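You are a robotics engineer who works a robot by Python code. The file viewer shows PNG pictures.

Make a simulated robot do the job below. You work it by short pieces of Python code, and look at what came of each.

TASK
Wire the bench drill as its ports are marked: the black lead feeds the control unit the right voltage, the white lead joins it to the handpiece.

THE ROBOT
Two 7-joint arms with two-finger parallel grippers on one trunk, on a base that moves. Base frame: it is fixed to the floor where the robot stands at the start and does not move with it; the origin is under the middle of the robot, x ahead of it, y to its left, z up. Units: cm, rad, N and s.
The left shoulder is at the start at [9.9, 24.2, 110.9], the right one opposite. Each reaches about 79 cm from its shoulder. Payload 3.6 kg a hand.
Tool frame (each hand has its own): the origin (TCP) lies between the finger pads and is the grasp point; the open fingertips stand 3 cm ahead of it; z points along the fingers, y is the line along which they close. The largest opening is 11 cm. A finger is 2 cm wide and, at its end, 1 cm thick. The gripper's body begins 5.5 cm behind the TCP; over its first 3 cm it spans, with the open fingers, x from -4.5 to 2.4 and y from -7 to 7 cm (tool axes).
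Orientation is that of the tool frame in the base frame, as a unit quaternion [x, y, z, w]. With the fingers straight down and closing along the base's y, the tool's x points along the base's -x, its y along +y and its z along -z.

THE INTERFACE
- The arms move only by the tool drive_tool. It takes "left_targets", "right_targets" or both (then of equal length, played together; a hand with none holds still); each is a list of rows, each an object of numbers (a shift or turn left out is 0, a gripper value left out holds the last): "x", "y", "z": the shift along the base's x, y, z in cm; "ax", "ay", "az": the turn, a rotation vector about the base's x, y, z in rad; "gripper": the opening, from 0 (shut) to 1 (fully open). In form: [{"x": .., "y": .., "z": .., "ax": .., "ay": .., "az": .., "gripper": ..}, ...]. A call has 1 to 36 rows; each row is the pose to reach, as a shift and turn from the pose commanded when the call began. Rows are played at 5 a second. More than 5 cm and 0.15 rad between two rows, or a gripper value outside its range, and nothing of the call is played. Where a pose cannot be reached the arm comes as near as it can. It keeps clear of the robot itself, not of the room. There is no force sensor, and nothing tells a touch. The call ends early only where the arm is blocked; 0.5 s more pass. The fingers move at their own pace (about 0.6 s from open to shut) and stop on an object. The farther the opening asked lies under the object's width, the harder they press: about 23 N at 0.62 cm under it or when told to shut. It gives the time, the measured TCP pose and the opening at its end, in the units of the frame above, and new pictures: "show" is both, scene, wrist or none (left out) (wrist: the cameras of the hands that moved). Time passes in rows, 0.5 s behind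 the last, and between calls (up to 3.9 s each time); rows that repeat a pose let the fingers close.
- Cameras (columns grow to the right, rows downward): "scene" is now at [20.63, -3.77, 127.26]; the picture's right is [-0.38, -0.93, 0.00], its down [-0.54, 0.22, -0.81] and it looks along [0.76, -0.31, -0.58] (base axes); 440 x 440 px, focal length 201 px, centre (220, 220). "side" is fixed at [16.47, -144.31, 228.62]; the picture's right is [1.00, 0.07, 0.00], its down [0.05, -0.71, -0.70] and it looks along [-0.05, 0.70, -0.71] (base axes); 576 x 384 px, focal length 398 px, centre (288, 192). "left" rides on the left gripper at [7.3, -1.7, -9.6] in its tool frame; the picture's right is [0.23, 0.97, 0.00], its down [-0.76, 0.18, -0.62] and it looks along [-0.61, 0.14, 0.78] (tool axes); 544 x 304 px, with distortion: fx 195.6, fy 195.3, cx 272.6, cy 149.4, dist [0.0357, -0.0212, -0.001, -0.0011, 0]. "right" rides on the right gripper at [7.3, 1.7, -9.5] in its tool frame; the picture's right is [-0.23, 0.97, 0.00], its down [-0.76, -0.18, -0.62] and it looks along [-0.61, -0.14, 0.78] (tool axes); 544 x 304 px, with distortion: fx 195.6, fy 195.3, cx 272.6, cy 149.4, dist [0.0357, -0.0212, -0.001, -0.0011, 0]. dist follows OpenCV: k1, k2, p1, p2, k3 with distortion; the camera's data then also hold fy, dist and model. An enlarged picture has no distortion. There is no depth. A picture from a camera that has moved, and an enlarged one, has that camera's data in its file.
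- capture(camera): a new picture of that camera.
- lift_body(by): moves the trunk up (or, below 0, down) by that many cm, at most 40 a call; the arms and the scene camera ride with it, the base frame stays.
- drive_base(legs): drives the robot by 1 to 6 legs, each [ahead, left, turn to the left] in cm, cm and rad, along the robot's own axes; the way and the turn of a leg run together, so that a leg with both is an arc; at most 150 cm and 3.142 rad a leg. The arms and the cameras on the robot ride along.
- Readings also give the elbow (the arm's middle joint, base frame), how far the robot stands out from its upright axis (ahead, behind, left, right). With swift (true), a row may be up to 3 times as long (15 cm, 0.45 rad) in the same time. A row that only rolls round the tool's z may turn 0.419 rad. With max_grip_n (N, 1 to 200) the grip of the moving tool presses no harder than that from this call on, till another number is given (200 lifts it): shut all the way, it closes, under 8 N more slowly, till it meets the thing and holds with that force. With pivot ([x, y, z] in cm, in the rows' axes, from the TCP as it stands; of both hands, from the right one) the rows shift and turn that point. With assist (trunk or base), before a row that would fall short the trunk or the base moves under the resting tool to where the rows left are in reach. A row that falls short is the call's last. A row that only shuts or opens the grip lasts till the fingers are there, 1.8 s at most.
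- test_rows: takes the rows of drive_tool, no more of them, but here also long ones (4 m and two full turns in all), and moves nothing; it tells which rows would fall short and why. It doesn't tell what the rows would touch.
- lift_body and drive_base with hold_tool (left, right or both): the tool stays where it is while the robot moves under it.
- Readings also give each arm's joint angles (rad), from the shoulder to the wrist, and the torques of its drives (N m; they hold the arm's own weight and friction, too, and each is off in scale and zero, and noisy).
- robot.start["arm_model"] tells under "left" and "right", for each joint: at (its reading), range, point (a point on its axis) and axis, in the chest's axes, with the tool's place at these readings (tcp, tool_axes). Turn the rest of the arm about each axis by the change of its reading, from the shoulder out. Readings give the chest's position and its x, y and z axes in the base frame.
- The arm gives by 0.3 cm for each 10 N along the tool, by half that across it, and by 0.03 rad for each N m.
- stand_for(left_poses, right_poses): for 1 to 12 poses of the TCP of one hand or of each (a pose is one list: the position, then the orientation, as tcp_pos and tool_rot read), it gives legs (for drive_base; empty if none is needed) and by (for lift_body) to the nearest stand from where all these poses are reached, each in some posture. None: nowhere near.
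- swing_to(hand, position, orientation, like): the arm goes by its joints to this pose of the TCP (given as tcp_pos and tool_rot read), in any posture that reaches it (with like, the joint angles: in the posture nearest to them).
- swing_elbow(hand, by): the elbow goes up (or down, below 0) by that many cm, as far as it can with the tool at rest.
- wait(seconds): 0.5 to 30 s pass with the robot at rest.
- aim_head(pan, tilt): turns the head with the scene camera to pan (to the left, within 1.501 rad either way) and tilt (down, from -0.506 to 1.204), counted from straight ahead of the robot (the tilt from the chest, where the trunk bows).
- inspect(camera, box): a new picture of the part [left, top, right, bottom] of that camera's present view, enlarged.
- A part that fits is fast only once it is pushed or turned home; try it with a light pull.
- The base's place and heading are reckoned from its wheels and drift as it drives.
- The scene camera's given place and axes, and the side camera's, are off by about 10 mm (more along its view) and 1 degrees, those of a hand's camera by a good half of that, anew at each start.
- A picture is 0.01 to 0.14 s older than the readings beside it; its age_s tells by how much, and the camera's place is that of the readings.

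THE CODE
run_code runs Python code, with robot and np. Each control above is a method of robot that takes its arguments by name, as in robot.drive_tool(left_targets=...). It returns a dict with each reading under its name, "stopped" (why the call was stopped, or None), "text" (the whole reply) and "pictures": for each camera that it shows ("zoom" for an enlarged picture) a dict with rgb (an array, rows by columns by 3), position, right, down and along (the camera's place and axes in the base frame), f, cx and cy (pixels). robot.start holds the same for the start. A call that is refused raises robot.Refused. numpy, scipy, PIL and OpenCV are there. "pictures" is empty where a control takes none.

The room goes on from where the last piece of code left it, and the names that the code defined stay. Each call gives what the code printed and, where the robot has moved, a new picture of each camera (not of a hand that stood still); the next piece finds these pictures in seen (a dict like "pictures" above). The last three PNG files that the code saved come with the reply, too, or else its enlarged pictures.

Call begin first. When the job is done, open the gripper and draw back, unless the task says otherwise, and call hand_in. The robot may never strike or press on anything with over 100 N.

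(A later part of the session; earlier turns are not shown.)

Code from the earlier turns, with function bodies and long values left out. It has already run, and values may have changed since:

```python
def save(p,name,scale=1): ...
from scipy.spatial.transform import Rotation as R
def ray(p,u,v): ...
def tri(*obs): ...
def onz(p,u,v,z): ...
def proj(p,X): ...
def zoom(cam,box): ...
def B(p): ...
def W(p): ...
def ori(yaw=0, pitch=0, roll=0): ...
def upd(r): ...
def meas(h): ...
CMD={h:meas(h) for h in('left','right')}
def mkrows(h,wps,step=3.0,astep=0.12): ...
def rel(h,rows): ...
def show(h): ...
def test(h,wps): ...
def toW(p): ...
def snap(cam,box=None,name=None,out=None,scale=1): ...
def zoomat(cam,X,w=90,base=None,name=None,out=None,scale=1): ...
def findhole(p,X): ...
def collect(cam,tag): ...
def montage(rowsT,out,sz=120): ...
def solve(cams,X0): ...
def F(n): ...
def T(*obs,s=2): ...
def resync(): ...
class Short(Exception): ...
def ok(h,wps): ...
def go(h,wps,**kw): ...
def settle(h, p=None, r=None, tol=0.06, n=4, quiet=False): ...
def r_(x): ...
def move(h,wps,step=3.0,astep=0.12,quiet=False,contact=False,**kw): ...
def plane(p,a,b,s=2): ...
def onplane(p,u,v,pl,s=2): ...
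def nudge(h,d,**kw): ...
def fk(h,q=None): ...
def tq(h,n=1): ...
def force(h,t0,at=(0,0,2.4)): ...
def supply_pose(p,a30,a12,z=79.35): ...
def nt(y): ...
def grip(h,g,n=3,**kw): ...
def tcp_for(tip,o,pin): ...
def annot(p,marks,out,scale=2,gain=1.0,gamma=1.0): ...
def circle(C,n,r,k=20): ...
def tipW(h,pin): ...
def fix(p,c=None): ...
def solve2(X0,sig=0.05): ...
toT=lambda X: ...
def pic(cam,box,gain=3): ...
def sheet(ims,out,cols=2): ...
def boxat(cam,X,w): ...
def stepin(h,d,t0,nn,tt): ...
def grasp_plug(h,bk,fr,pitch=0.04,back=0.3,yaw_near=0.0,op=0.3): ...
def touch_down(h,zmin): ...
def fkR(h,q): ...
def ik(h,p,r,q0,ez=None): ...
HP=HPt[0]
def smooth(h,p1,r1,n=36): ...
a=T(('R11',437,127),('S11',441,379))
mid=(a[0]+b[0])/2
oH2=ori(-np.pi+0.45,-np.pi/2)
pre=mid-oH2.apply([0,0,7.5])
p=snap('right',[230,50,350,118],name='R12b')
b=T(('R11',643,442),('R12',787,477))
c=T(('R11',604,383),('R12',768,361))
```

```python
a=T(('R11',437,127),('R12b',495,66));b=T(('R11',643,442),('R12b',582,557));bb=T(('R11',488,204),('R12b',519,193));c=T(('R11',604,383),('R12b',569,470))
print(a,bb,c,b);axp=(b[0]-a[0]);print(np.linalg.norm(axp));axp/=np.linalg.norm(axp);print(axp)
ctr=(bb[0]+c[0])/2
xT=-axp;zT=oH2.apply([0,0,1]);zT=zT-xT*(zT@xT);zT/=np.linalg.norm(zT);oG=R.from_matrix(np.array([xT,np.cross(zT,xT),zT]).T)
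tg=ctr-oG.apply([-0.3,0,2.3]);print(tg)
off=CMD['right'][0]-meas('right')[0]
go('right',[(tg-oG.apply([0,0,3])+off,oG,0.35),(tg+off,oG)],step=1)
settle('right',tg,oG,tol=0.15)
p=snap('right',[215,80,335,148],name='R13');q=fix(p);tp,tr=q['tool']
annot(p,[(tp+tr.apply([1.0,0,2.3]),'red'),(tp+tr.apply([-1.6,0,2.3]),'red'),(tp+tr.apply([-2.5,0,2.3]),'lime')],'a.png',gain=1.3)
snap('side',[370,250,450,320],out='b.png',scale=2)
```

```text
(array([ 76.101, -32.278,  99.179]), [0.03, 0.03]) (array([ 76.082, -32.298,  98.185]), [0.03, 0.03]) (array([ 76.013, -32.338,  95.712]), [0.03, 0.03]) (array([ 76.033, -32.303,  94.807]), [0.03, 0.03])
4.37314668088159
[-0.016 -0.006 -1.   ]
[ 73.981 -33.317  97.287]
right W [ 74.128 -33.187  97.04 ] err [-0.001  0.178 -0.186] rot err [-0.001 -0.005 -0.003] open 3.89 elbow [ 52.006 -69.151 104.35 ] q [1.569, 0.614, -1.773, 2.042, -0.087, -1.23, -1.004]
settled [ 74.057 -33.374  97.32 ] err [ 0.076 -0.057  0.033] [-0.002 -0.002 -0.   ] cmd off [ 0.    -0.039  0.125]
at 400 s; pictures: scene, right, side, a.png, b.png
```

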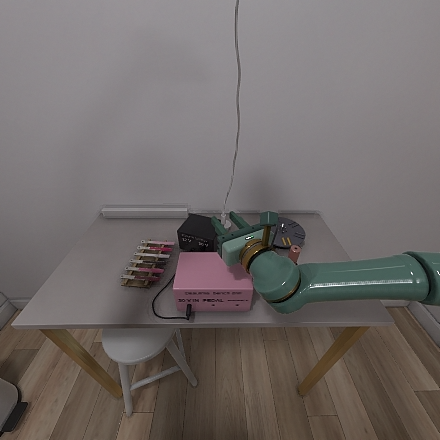

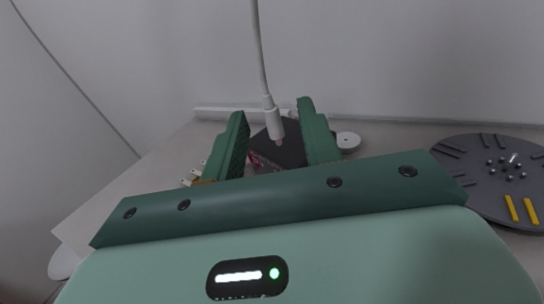

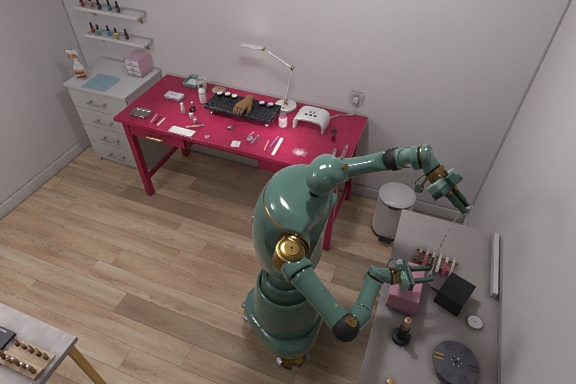

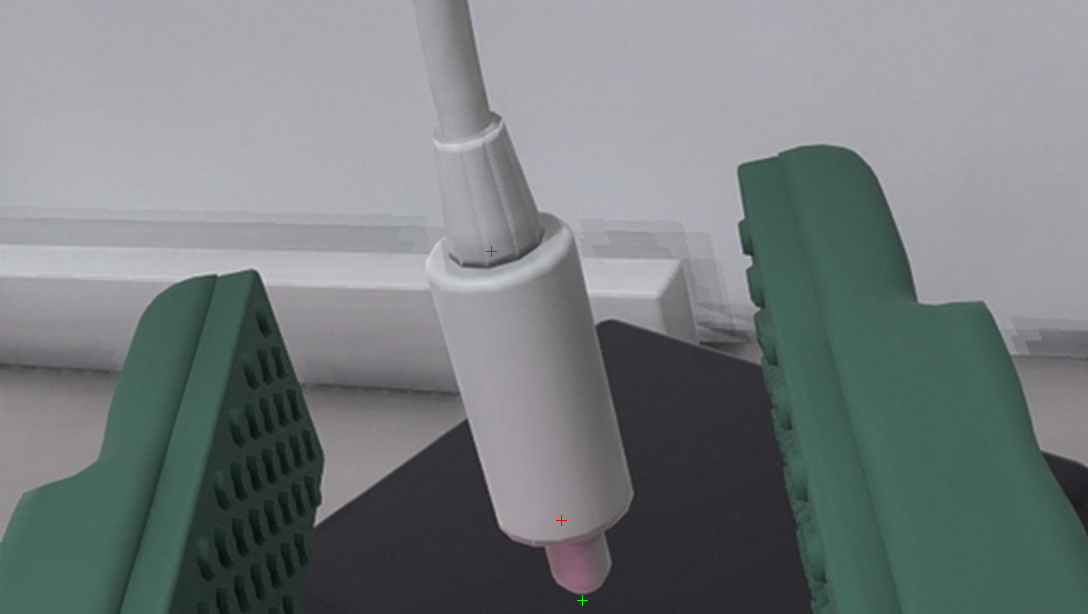

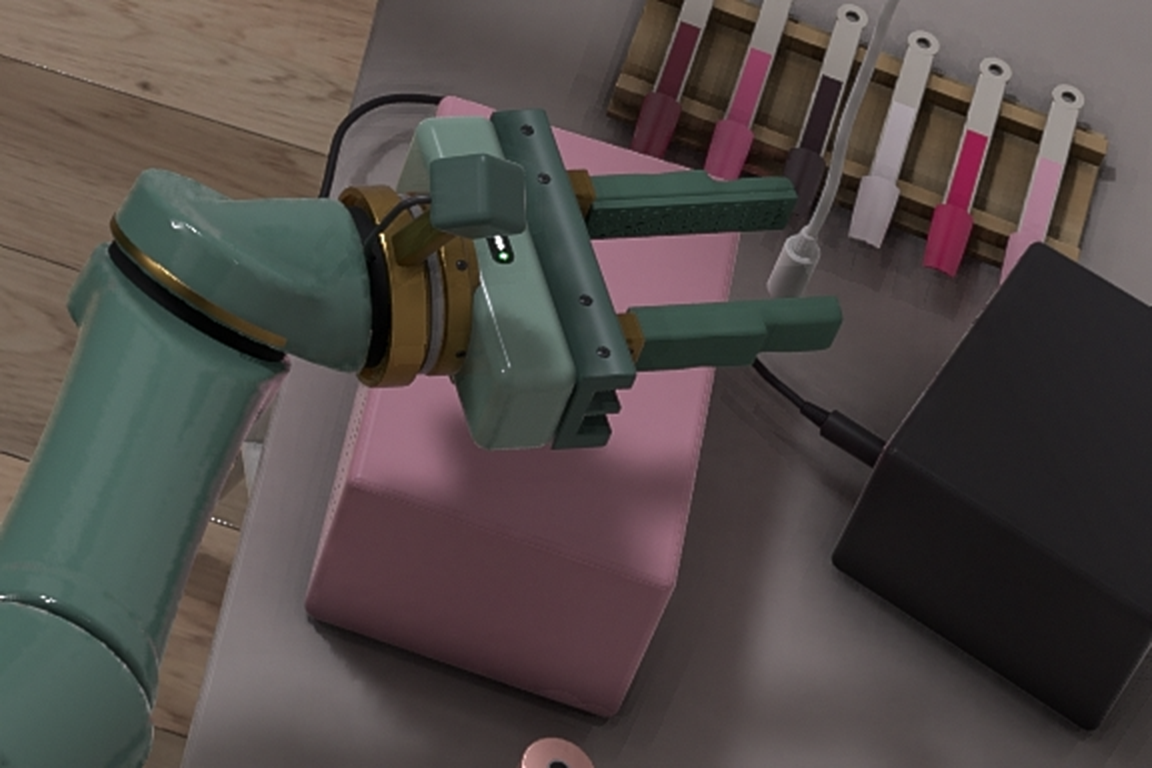

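```python
grip('right',0.0,4)
p=snap('right',[215,80,335,148],name='R14');annot(p,[],'a.png',gain=1.3)
go('left',[((77,-35,124),ori(-0.45,1.1))],step=1.5)
PINR=np.array([-2.42,0.0,2.3])
oV=ori(-np.pi+0.35,-np.pi/2)
oV=R.from_rotvec(oV.apply([0,1,0])*0.0)*oV
tgt=tcp_for(HP+[0,0,2.0],oV,PINR)
off=CMD['right'][0]-meas('right')[0]
go('right',[(tgt+[0,0,2]+off,oV),(tgt+off,oV)],step=1.5);upd(robot.wait(seconds=1))
p=snap('right',[215,95,335,163],name='R15');annot(p,[],'b.png',gain=1.3)
p=zoomat('scene',HP+[0,0,2],60,name='S15');annot(p,[],'c.png',gain=1.5)
```

```text
right W [ 74.019 -33.385  97.37 ] err [ 0.037 -0.029 -0.042] rot err [-0.002 -0.002 -0.003] open 1.12 elbow [ 51.84  -69.261 104.41 ] q [1.573, 0.621, -1.77, 2.054, -0.079, -1.232, -1.009]
left W [ 76.945 -35.238 124.02 ] err [-0.055 -0.238  0.02 ] rot err [ 0.001 -0.002  0.001] open 1.08 elbow [ 55.381  -3.127 119.33 ] q [2.032, 0.155, -1.157, 1.492, 1.389, -1.578, 1.344]
right W [ 70.278 -51.567  94.87 ] err [-0.07  -0.059 -0.122] rot err [-0.    -0.004  0.002] open 1.12 elbow [ 39.296 -81.473 106.07 ] q [1.506, 1.183, -1.85, 2.236, -0.497, -1.007, -0.834]
at 408 s; pictures: scene, right, left, side, a.png, b.png, c.png
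```

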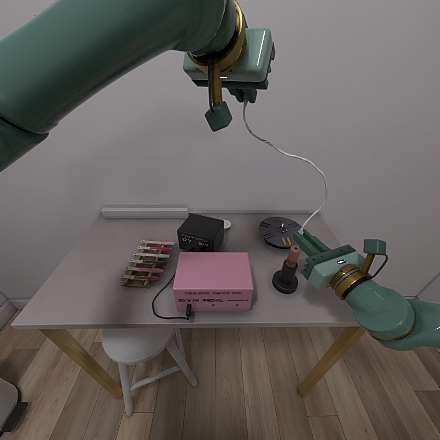

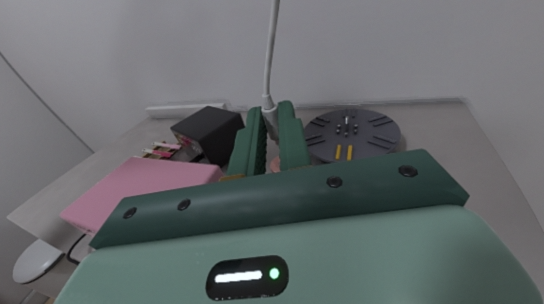

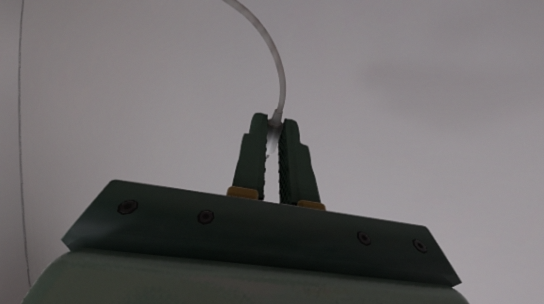

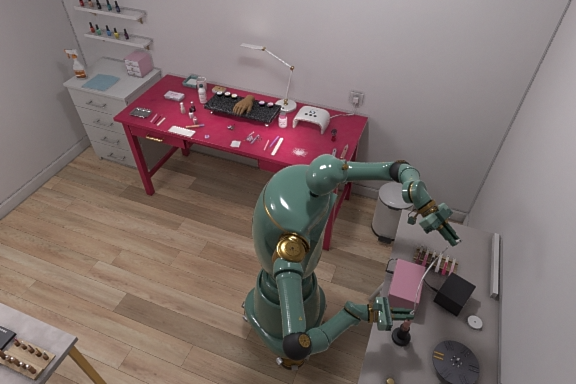

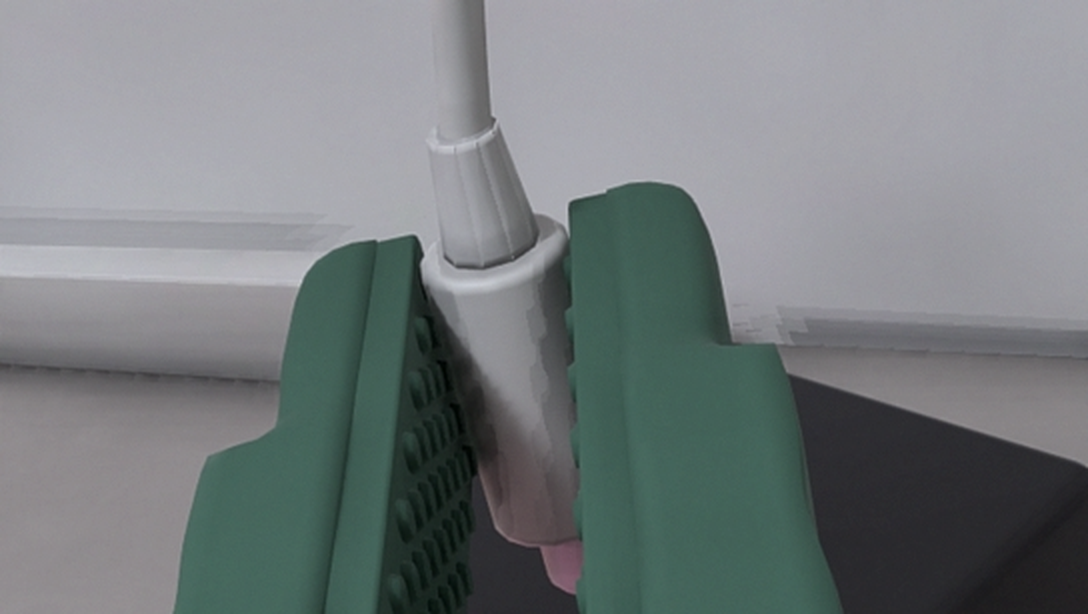

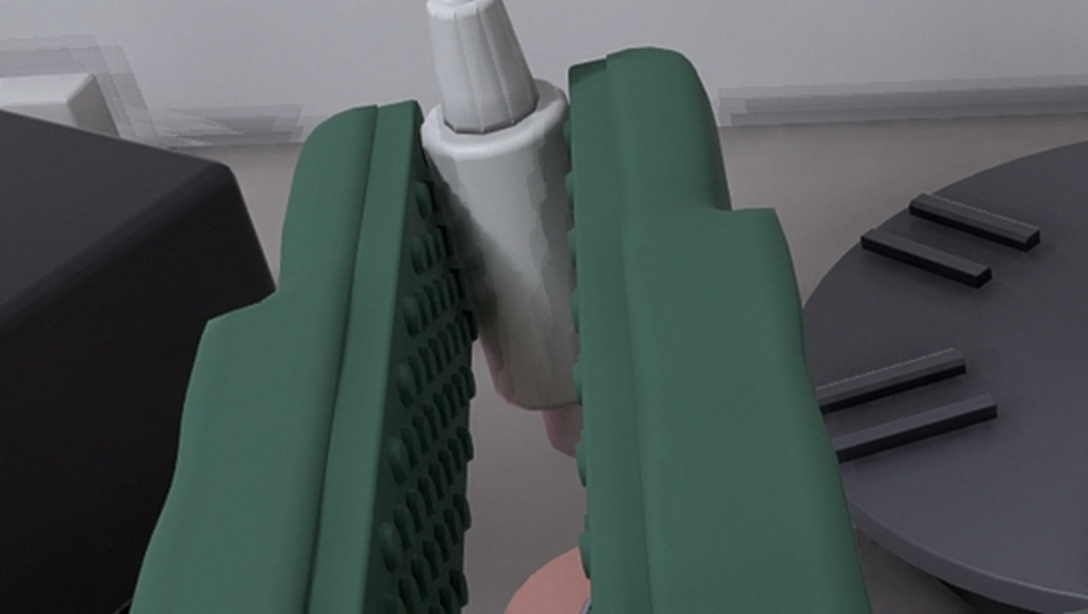

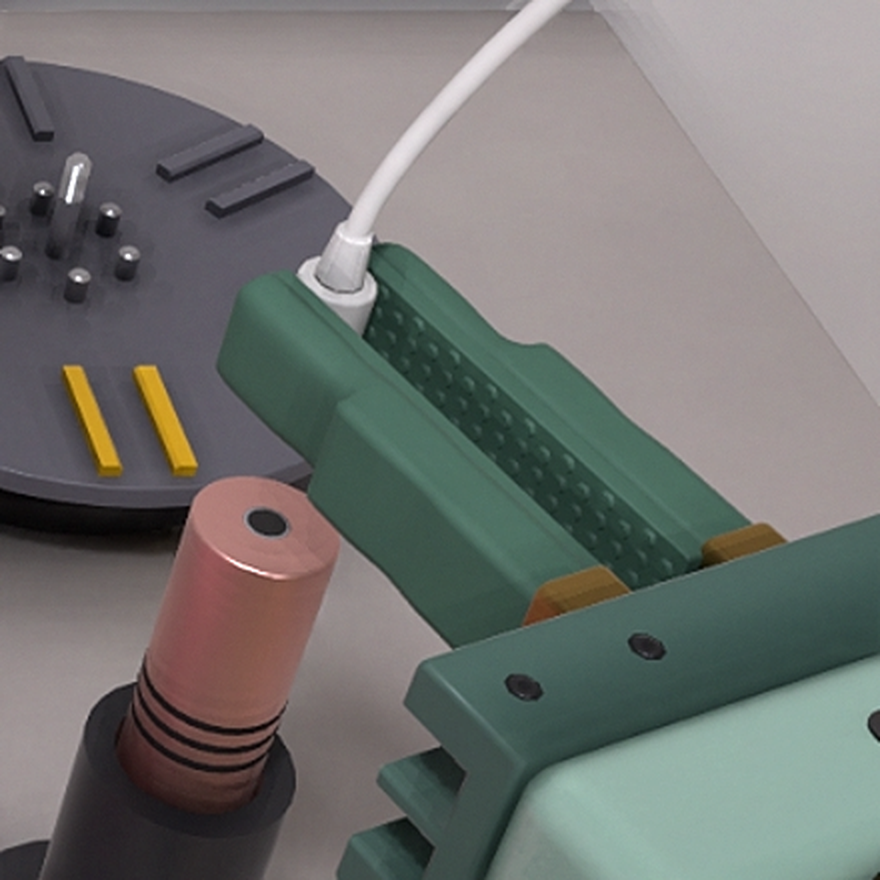

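```python
def pin_tool(name,u,v,z):
    q=F(name);tp,tr=q['tool'];return tr.inv().apply(onplane(q,u,v,(tp+tr.apply([0,0,z]),tr.apply([0,0,1])))-tp)
q=F('R13');tp,tr=q['tool']
a=T(('R11',437,127),('R12b',495,66),('R13',468,132));b=T(('R11',643,442),('R12b',582,557),('R13',582,587))
print(tr.inv().apply(a[0]-tp),a[1],tr.inv().apply(b[0]-tp),b[1])
for z in(2.2,2.3,2.4): print(z,pin_tool('R14',462,135,z),pin_tool('R14',574,588,z))
PINR=pin_tool('R14',574,588,2.3)
tgt=tcp_for(HP+[0,0,0.55],oV,PINR)
nudge('right',tgt-meas('right')[0],step=0.7)
settle('right',tgt,oV,tol=0.12);t0r=tq('right')
p=snap('right',[240,128,310,167],name='R16');q=fix(p);tip=q['tool'][0]+q['tool'][1].apply(PINR);print(tip-HP)
annot(p,[(circle(HP,[0,0,1],0.33),'red'),(circle(HP,[0,0,1],1.2),'red'),(tip,'lime'),(np.r_[tip[:2],HP[2]],'yellow')],'a.png',gain=1.3)
```

```text
[ 1.947 -0.005  2.265] [0.03, 0.06, 0.08] [-2.444 -0.036  2.321] [0.04, 0.06, 0.08]
2.2 [ 2.002 -0.017  2.2  ] [-2.282 -0.072  2.2  ]
2.3 [ 1.962 -0.03   2.3  ] [-2.356 -0.085  2.3  ]
2.4 [ 1.922 -0.043  2.4  ] [-2.43  -0.098  2.4  ]
right W [ 70.478 -51.54   93.57 ] err [-0.012  0.036  0.011] rot err [ 0.001 -0.003  0.001] open 1.12 elbow [ 39.625 -80.952 105.21 ] q [1.471, 1.161, -1.85, 2.201, -0.541, -1.018, -0.799]
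settled [ 70.466 -51.606  93.51 ] err [0.039 0.017 0.083] [-0.    -0.004 -0.001] cmd off [ 0.015 -0.022  0.01 ]
[ 0.031 -0.007  0.672]
at 411 s; pictures: scene, right, side, a.png
```

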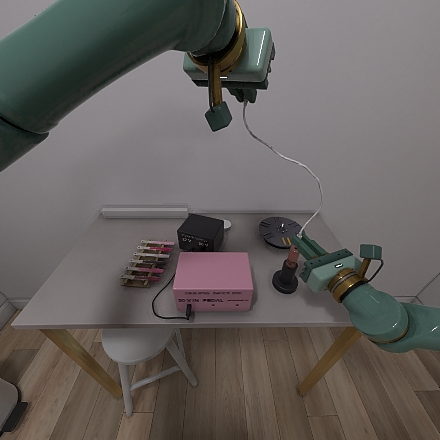

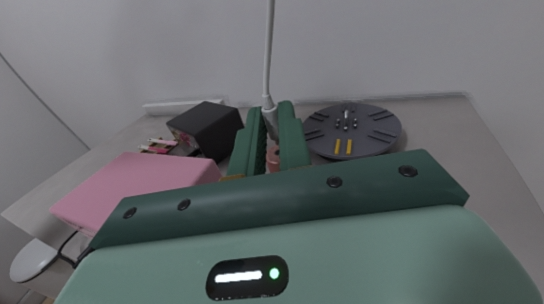

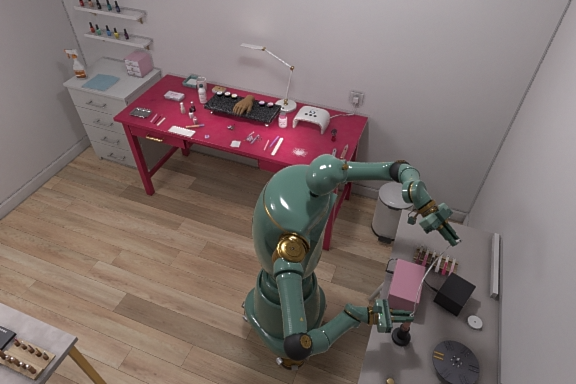

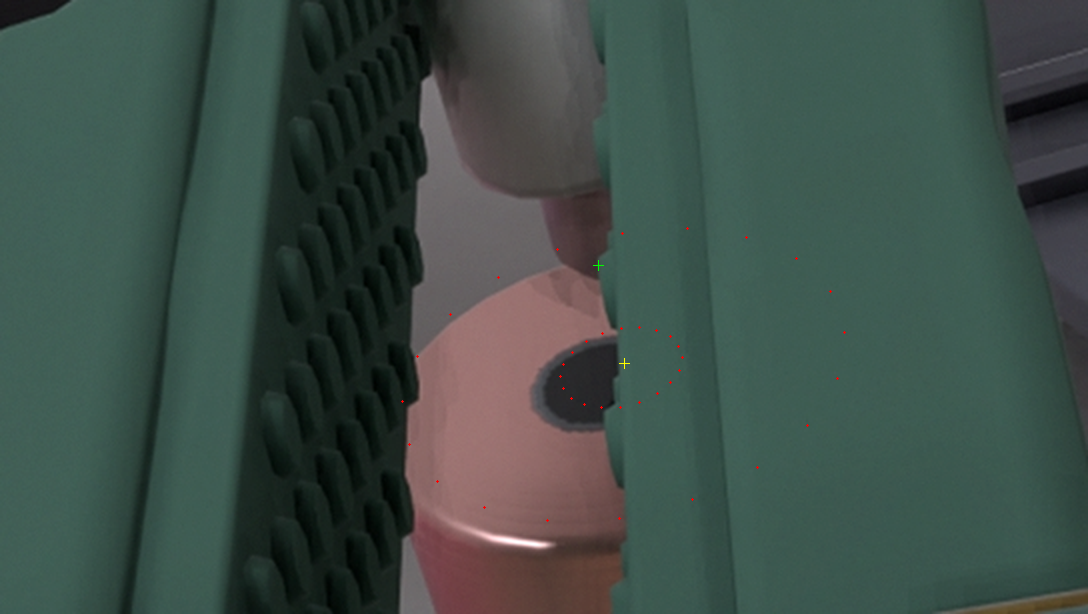

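```python
Pn=onz(q,602/2,384/2,HP[2]);d=Pn-tip;print(d,oV.inv().apply(d))
zV=np.array([0,0,-1.]);yV=oV.apply([0,1,0]);fV=oV.apply([0,0,1])
def stepz(d):
    nudge('right',d,quiet=True,contact=True);f=force('right',t0r);print(meas('right')[0],'F down,y,fwd',np.array([f@zV,f@yV,f@fV]));return f
bH=[245,130,305,164]
ims=[]
for dd in[np.r_[d[:2]*0.85,-0.1],0.17*zV,0.17*zV,0.15*zV]:
    f=stepz(dd);ims.append(pic('right',bH,1.4))
    if f@zV>3: break
sheet(ims,'a.png')
```

```text
[-0.17   0.07  -0.672] [-0.672 -0.124 -0.136]
[ 70.348 -51.557  93.39 ] F down,y,fwd [0.013 0.454 0.358]
[ 70.281 -51.649  93.17 ] F down,y,fwd [0.166 0.705 0.6  ]
[ 70.495 -51.525  93.06 ] F down,y,fwd [0.806 0.185 0.728]
[ 70.447 -51.539  93.04 ] F down,y,fwd [2.886 0.085 0.585]
at 413 s; pictures: scene, right, side, a.png
```

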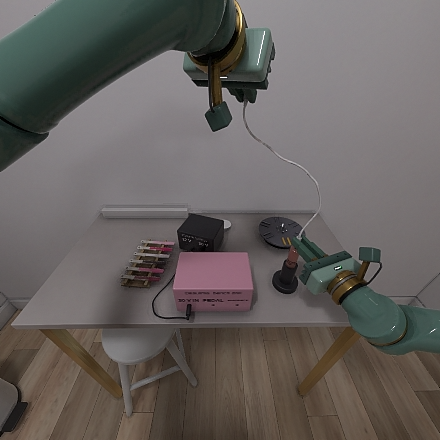

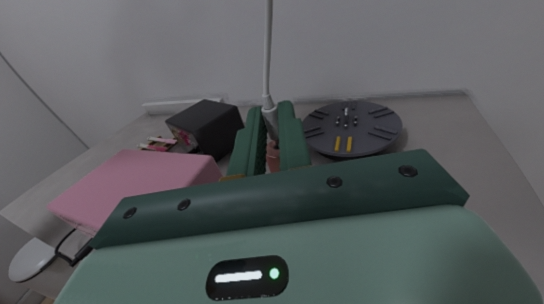

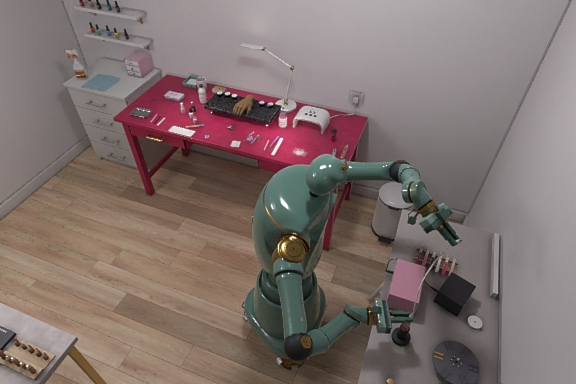

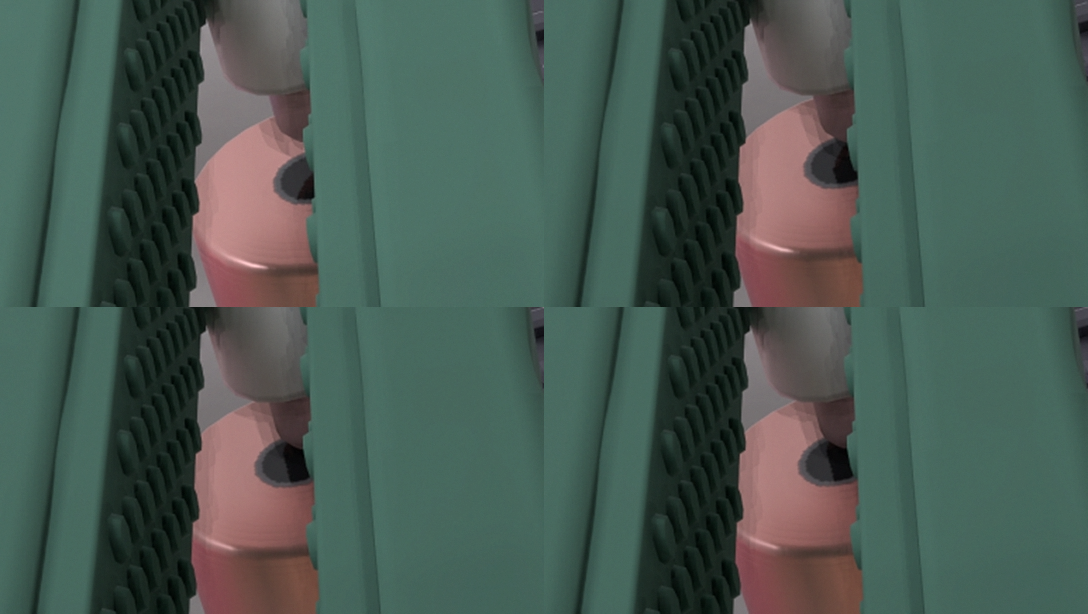

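```python
ims=[]
for dd in[-0.35*zV,-0.3*fV-0.13*yV,0.2*zV,0.17*zV]:
    f=stepz(dd);ims.append(pic('right',bH,1.4))
    if f@zV>3: break
sheet(ims,'a.png')
```

```text
[ 70.396 -51.689  93.29 ] F down,y,fwd [-0.216  0.006 -0.738]
[ 70.103 -51.502  93.05 ] F down,y,fwd [-0.389  0.307 -2.08 ]
[ 70.021 -51.505  93.   ] F down,y,fwd [ 1.466 -0.072  1.406]
[ 69.992 -51.514  92.98 ] F down,y,fwd [ 1.374  0.142 -2.109]
at 415 s; pictures: scene, right, side, a.png
```

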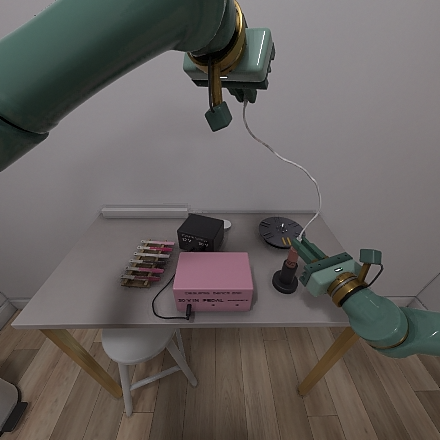

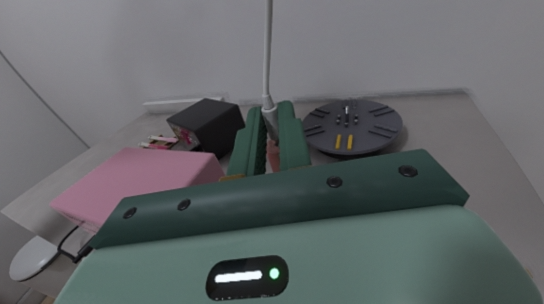

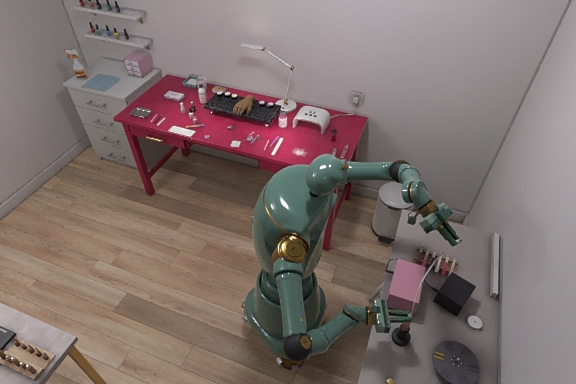

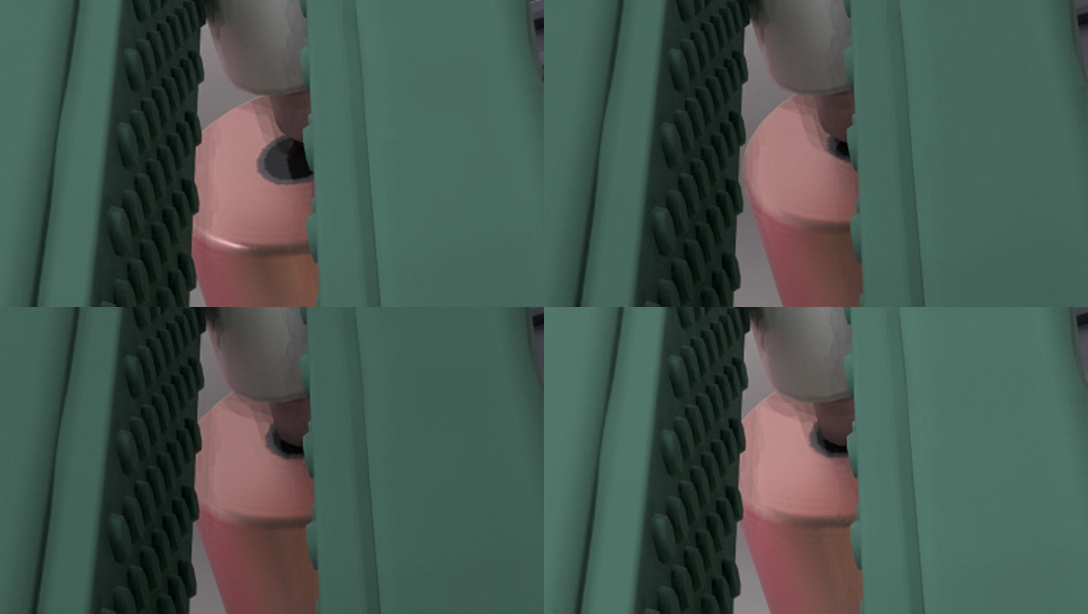

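```python
bS=boxat('scene',HP+[0,0,-5],70)
ims=[];sc_=[pic('scene',bS,1.6)]
for i in range(6):
    f=stepz(0.2*zV);ims.append(pic('right',bH,1.4))
    if f@zV>13: break
sc_.append(pic('scene',bS,1.6))
sheet(ims,'a.png');sheet(sc_,'b.png')
```

```text
[ 70.018 -51.496  92.91 ] F down,y,fwd [ 2.382  0.168 -0.578]
[ 70.028 -51.493  92.63 ] F down,y,fwd [ 4.656 -0.111 -1.232]
[ 69.927 -51.47   92.63 ] F down,y,fwd [ 6.655  0.079 -0.936]
[ 69.943 -51.632  92.54 ] F down,y,fwd [ 9.182 -0.42  -2.299]
[ 70.045 -51.446  92.23 ] F down,y,fwd [ 8.156  0.221 -0.725]
[ 69.983 -51.412  92.2  ] F down,y,fwd [ 9.417 -0.295  0.908]
at 418 s; pictures: scene, right, side, a.png, b.png
```

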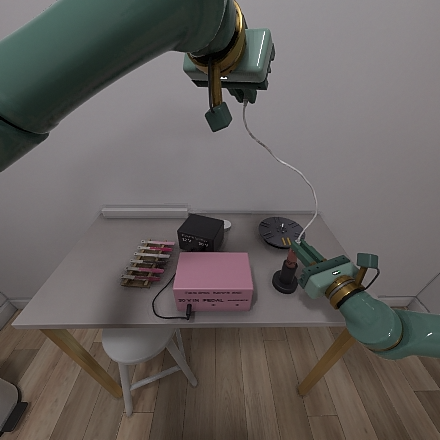

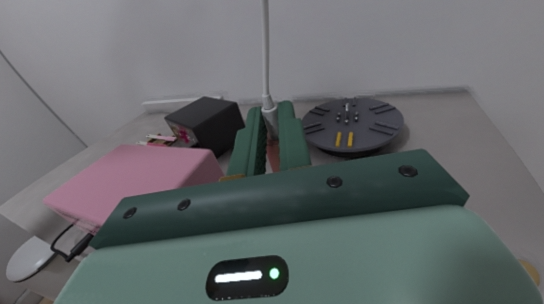

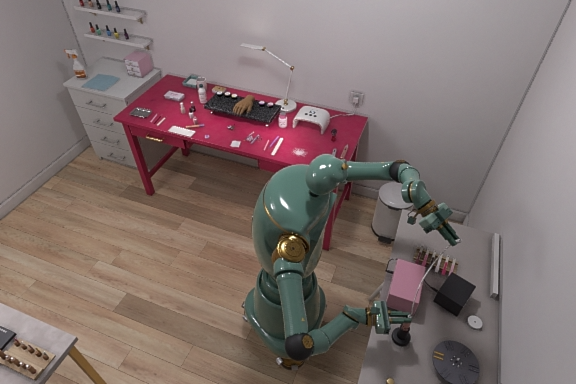

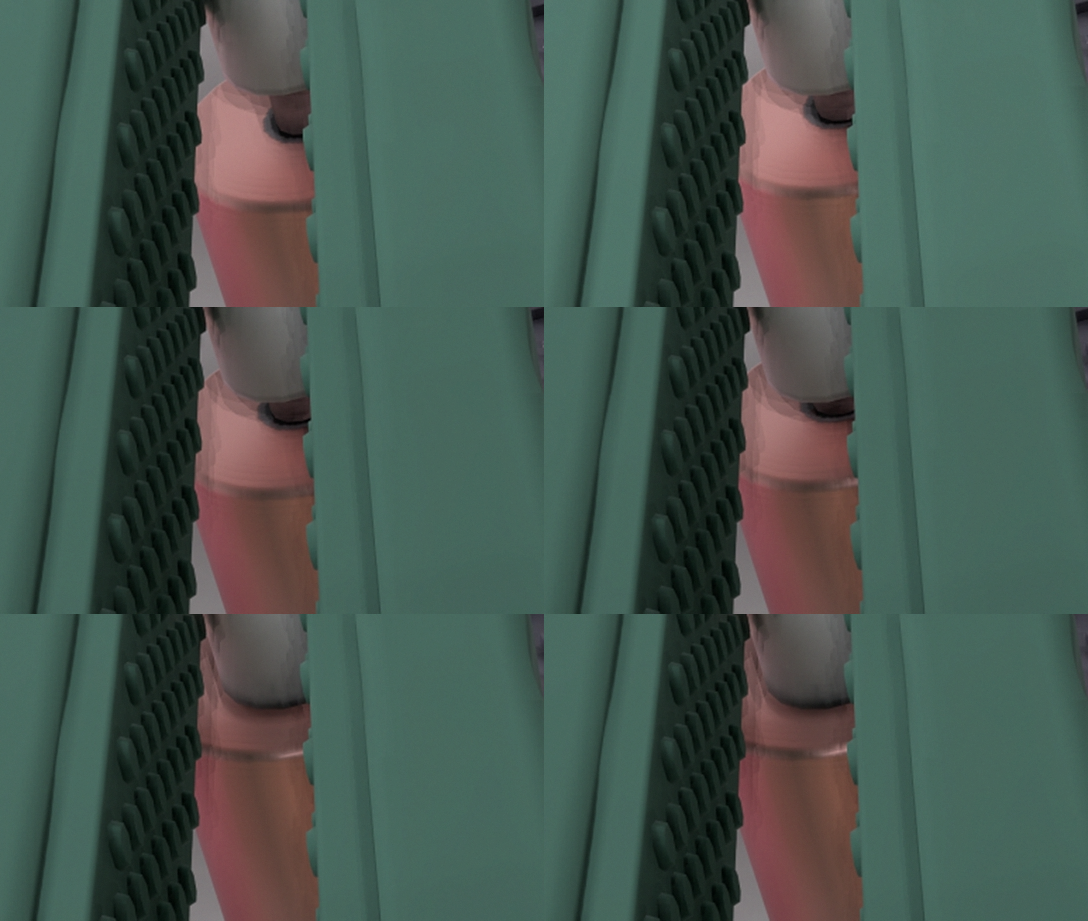

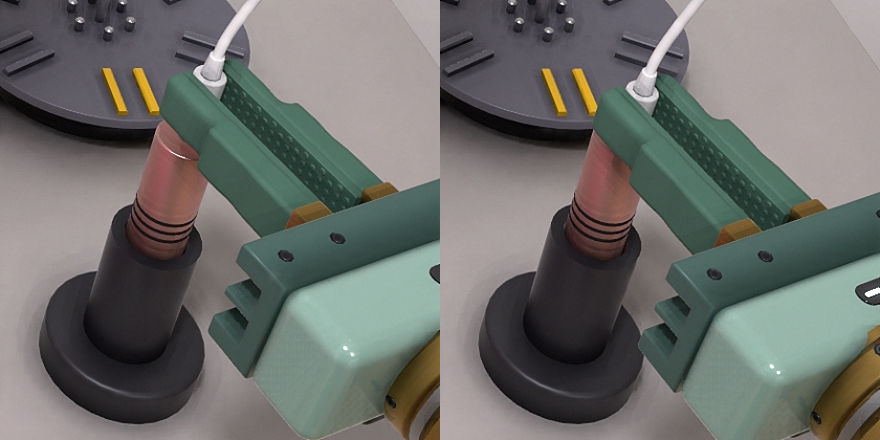

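```python
ims=[]
for i in range(4):
    f=stepz(0.15*zV)
    if f@zV>14: break
ims.append(pic('right',bH,1.4))
for i in range(9):
    f=stepz(-0.15*zV)
    if f@zV<-1.5: break
ims.append(pic('right',bH,1.4))
s1=pic('scene',bS,1.6)
for i in range(6):
    f=stepz(0.15*zV)
    if f@zV>6: break
ims.append(pic('right',bH,1.4))
for i in range(4):
    f=stepz(-0.13*zV)
    if f@zV<2.0: break
grip('right',0.3,4)
ims.append(pic('right',[215,80,335,148],1.4))
sheet(ims,'a.png');sheet([s1,pic('scene',bS,1.6)],'b.png')
```

```text
[ 69.959 -51.544  92.08 ] F down,y,fwd [11.162  0.058  0.243]
[ 69.985 -51.526  92.07 ] F down,y,fwd [13.448  0.099  0.207]
[ 70.019 -51.61   92.14 ] F down,y,fwd [17.098  0.189 -0.047]
[ 70.048 -51.601  92.15 ] F down,y,fwd [16.252 -0.718  1.145]
[ 69.945 -51.496  92.19 ] F down,y,fwd [12.399 -0.295  0.003]
[ 69.964 -51.49   92.2  ] F down,y,fwd [10.243 -0.454  0.434]
[ 69.922 -51.45   92.21 ] F down,y,fwd [ 8.147 -0.189 -0.191]
[ 69.966 -51.459  92.09 ] F down,y,fwd [ 4.15  -0.478 -0.215]
[ 70.   -51.47  92.03] F down,y,fwd [-0.05   0.02  -1.125]
[ 70.124 -51.611  92.27 ] F down,y,fwd [-1.404  0.05  -0.668]
[ 70.041 -51.614  92.44 ] F down,y,fwd [-1.607  0.055 -0.588]
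[ 69.982 -51.589  92.32 ] F down,y,fwd [-1.918  0.33  -1.617]
[ 69.848 -51.555  92.11 ] F down,y,fwd [-1.03   0.145 -0.748]
[ 69.769 -51.536  92.07 ] F down,y,fwd [ 2.405 -0.113 -0.626]
[ 69.911 -51.485  92.06 ] F down,y,fwd [ 6.71  -0.008 -0.038]
[ 69.877 -51.547  92.06 ] F down,y,fwd [ 5.661 -0.138 -0.782]
[ 69.901 -51.56   92.23 ] F down,y,fwd [ 2.156 -0.018 -0.276]
[ 69.919 -51.659  92.35 ] F down,y,fwd [-1.236  0.259 -0.458]
right W [ 69.909 -51.516  92.35 ] err [-0.061  0.05   0.184] rot err [0.002 0.004 0.001] open 3.3 elbow [ 39.675 -80.875 105.03 ] q [1.452, 1.154, -1.876, 2.192, -0.572, -1.042, -0.766]
at 428 s; pictures: scene, right, side, a.png, b.png
```

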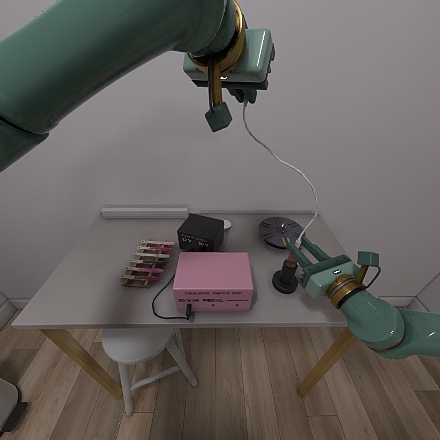

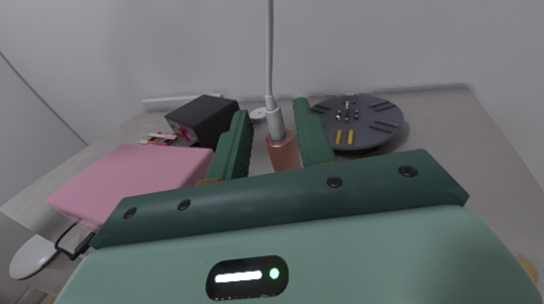

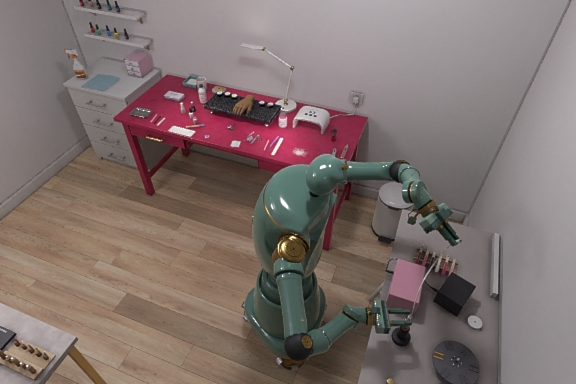

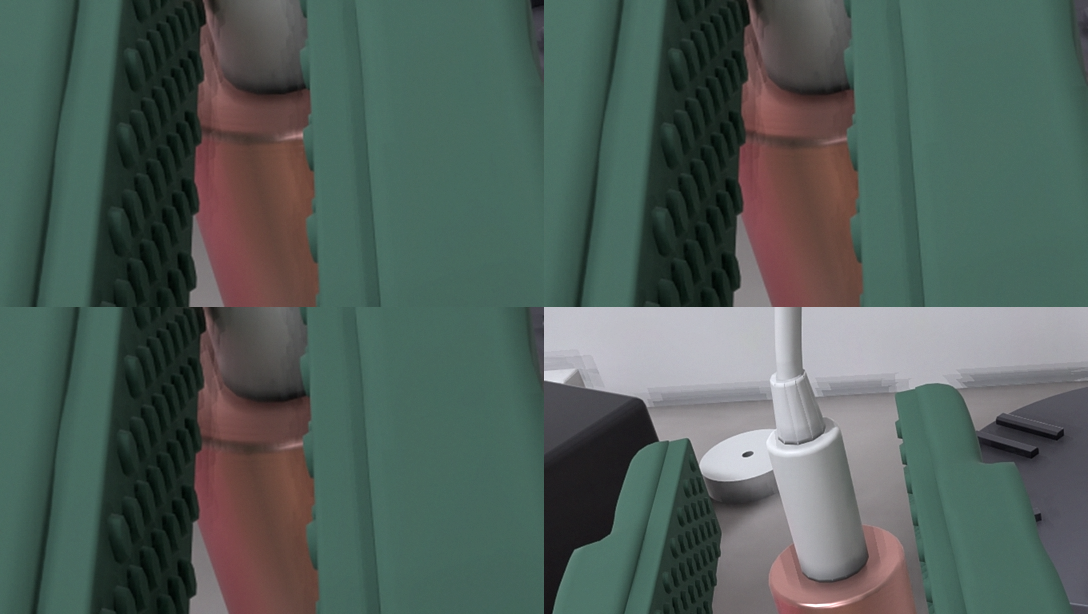

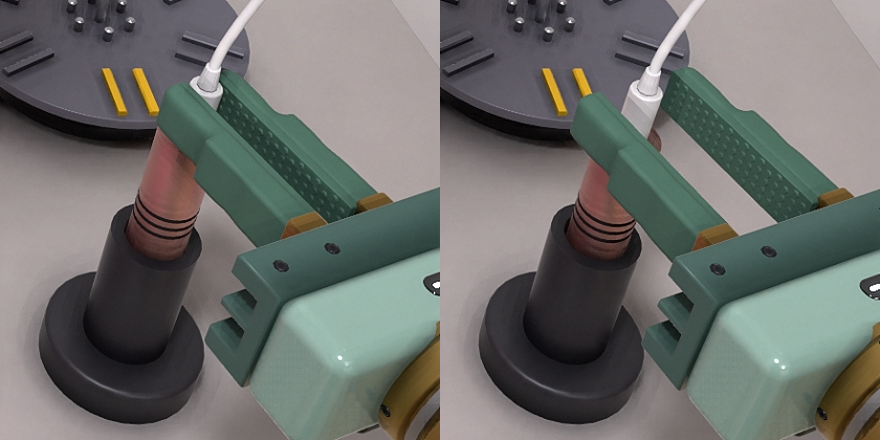

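```python
go('right',[(CMD['right'][0]-4.0*fV,)],step=1)
go('right',[((66,-66,96),oV),((66,-74,104),oV)],step=2)
go('left',[((68,-32,112),ori(0.0,0.7)),((58,-31,100),ori(0.3,0.25))],step=1.5,astep=0.08);upd(robot.wait(seconds=0.5))
snap('side',[340,200,480,360],out='a.png',scale=2)
snap('scene',[170,160,370,360],out='b.png',scale=2)
```

```text
right W [ 66.199 -52.979  92.26 ] err [-0.014 -0.041  0.094] rot err [0.002 0.004 0.001] open 3.3 elbow [ 36.311 -82.456 105.52 ] q [1.403, 1.262, -1.892, 2.295, -0.646, -1.063, -0.754]
right W [ 66.004 -74.085 104.18 ] err [ 0.004 -0.085  0.18 ] rot err [0.    0.003 0.002] open 3.3 elbow [ 20.43  -84.474 112.65 ] q [1.443, 1.841, -1.499, 2.073, -1.888, -0.346, 0.429]
left W [ 57.702 -31.209  99.93 ] err [-0.298 -0.209 -0.07 ] rot err [ 0.008 -0.     0.001] open 1.07 elbow [ 54.773  -3.978 121.19 ] q [2.147, 0.133, -1.635, 1.89, 2.281, -1.904, 2.646]
at 437 s; pictures: scene, right, left, side, a.png, b.png
```

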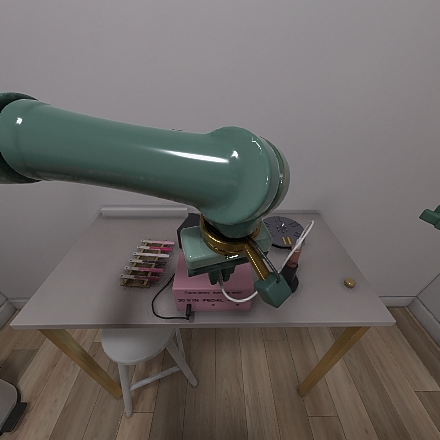

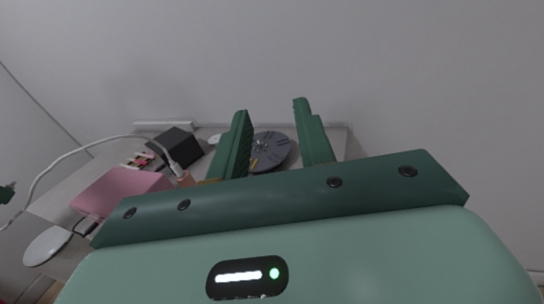

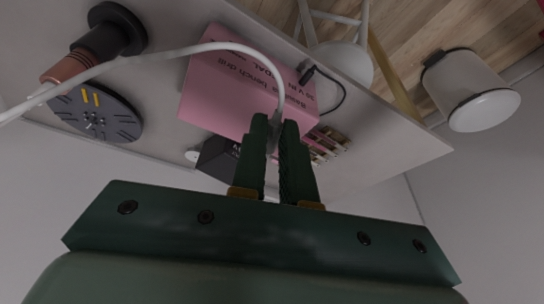

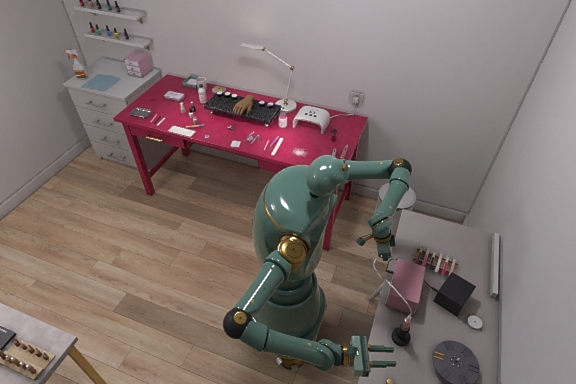

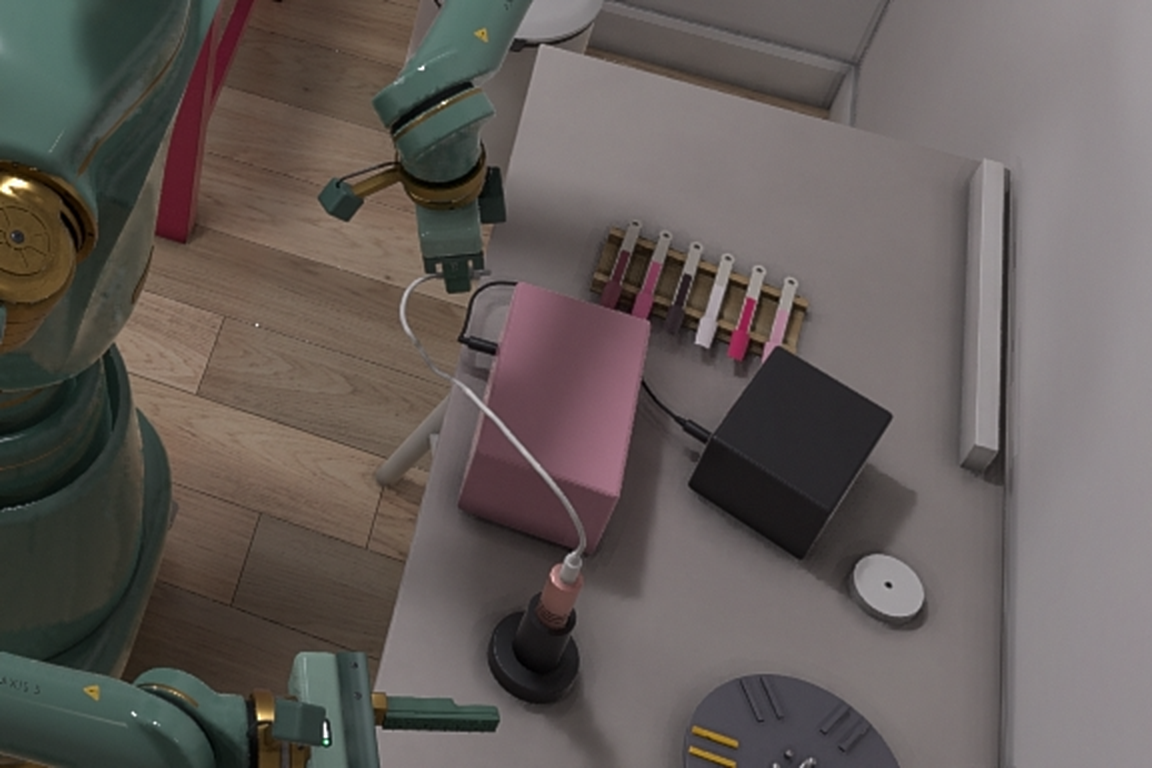

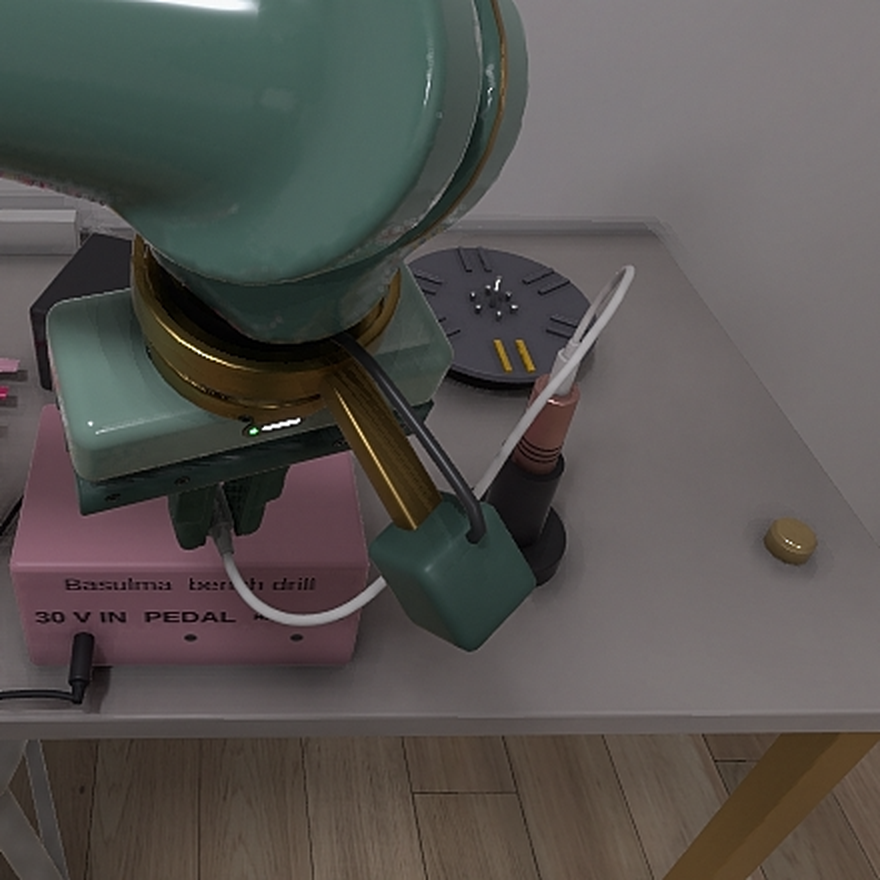

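```python
zoomat('left',[63.9,-33,80],120,name='L40',out='a.png',scale=2)
go('left',[((57,-35,90),ori(0.15,0.1)),((57.5,-37,83.5),ori(0.0,0.045))],step=1.5,astep=0.08);upd(robot.wait(seconds=0.5))
zoomat('left',[63.9,-31,80],160,name='L41',out='b.png',scale=2)
snap('side',[340,240,460,360],out='c.png',scale=2)
```

```text
left W [ 57.465 -37.115  83.65 ] err [-0.035 -0.115  0.15 ] rot err [ 0.    -0.001 -0.001] open 1.08 elbow [ 56.382  -8.489 106.29 ] q [1.676, -0.01, -1.686, 1.646, 1.939, -1.775, 2.22]
at 441 s; pictures: scene, left, side, a.png, b.png, c.png
```

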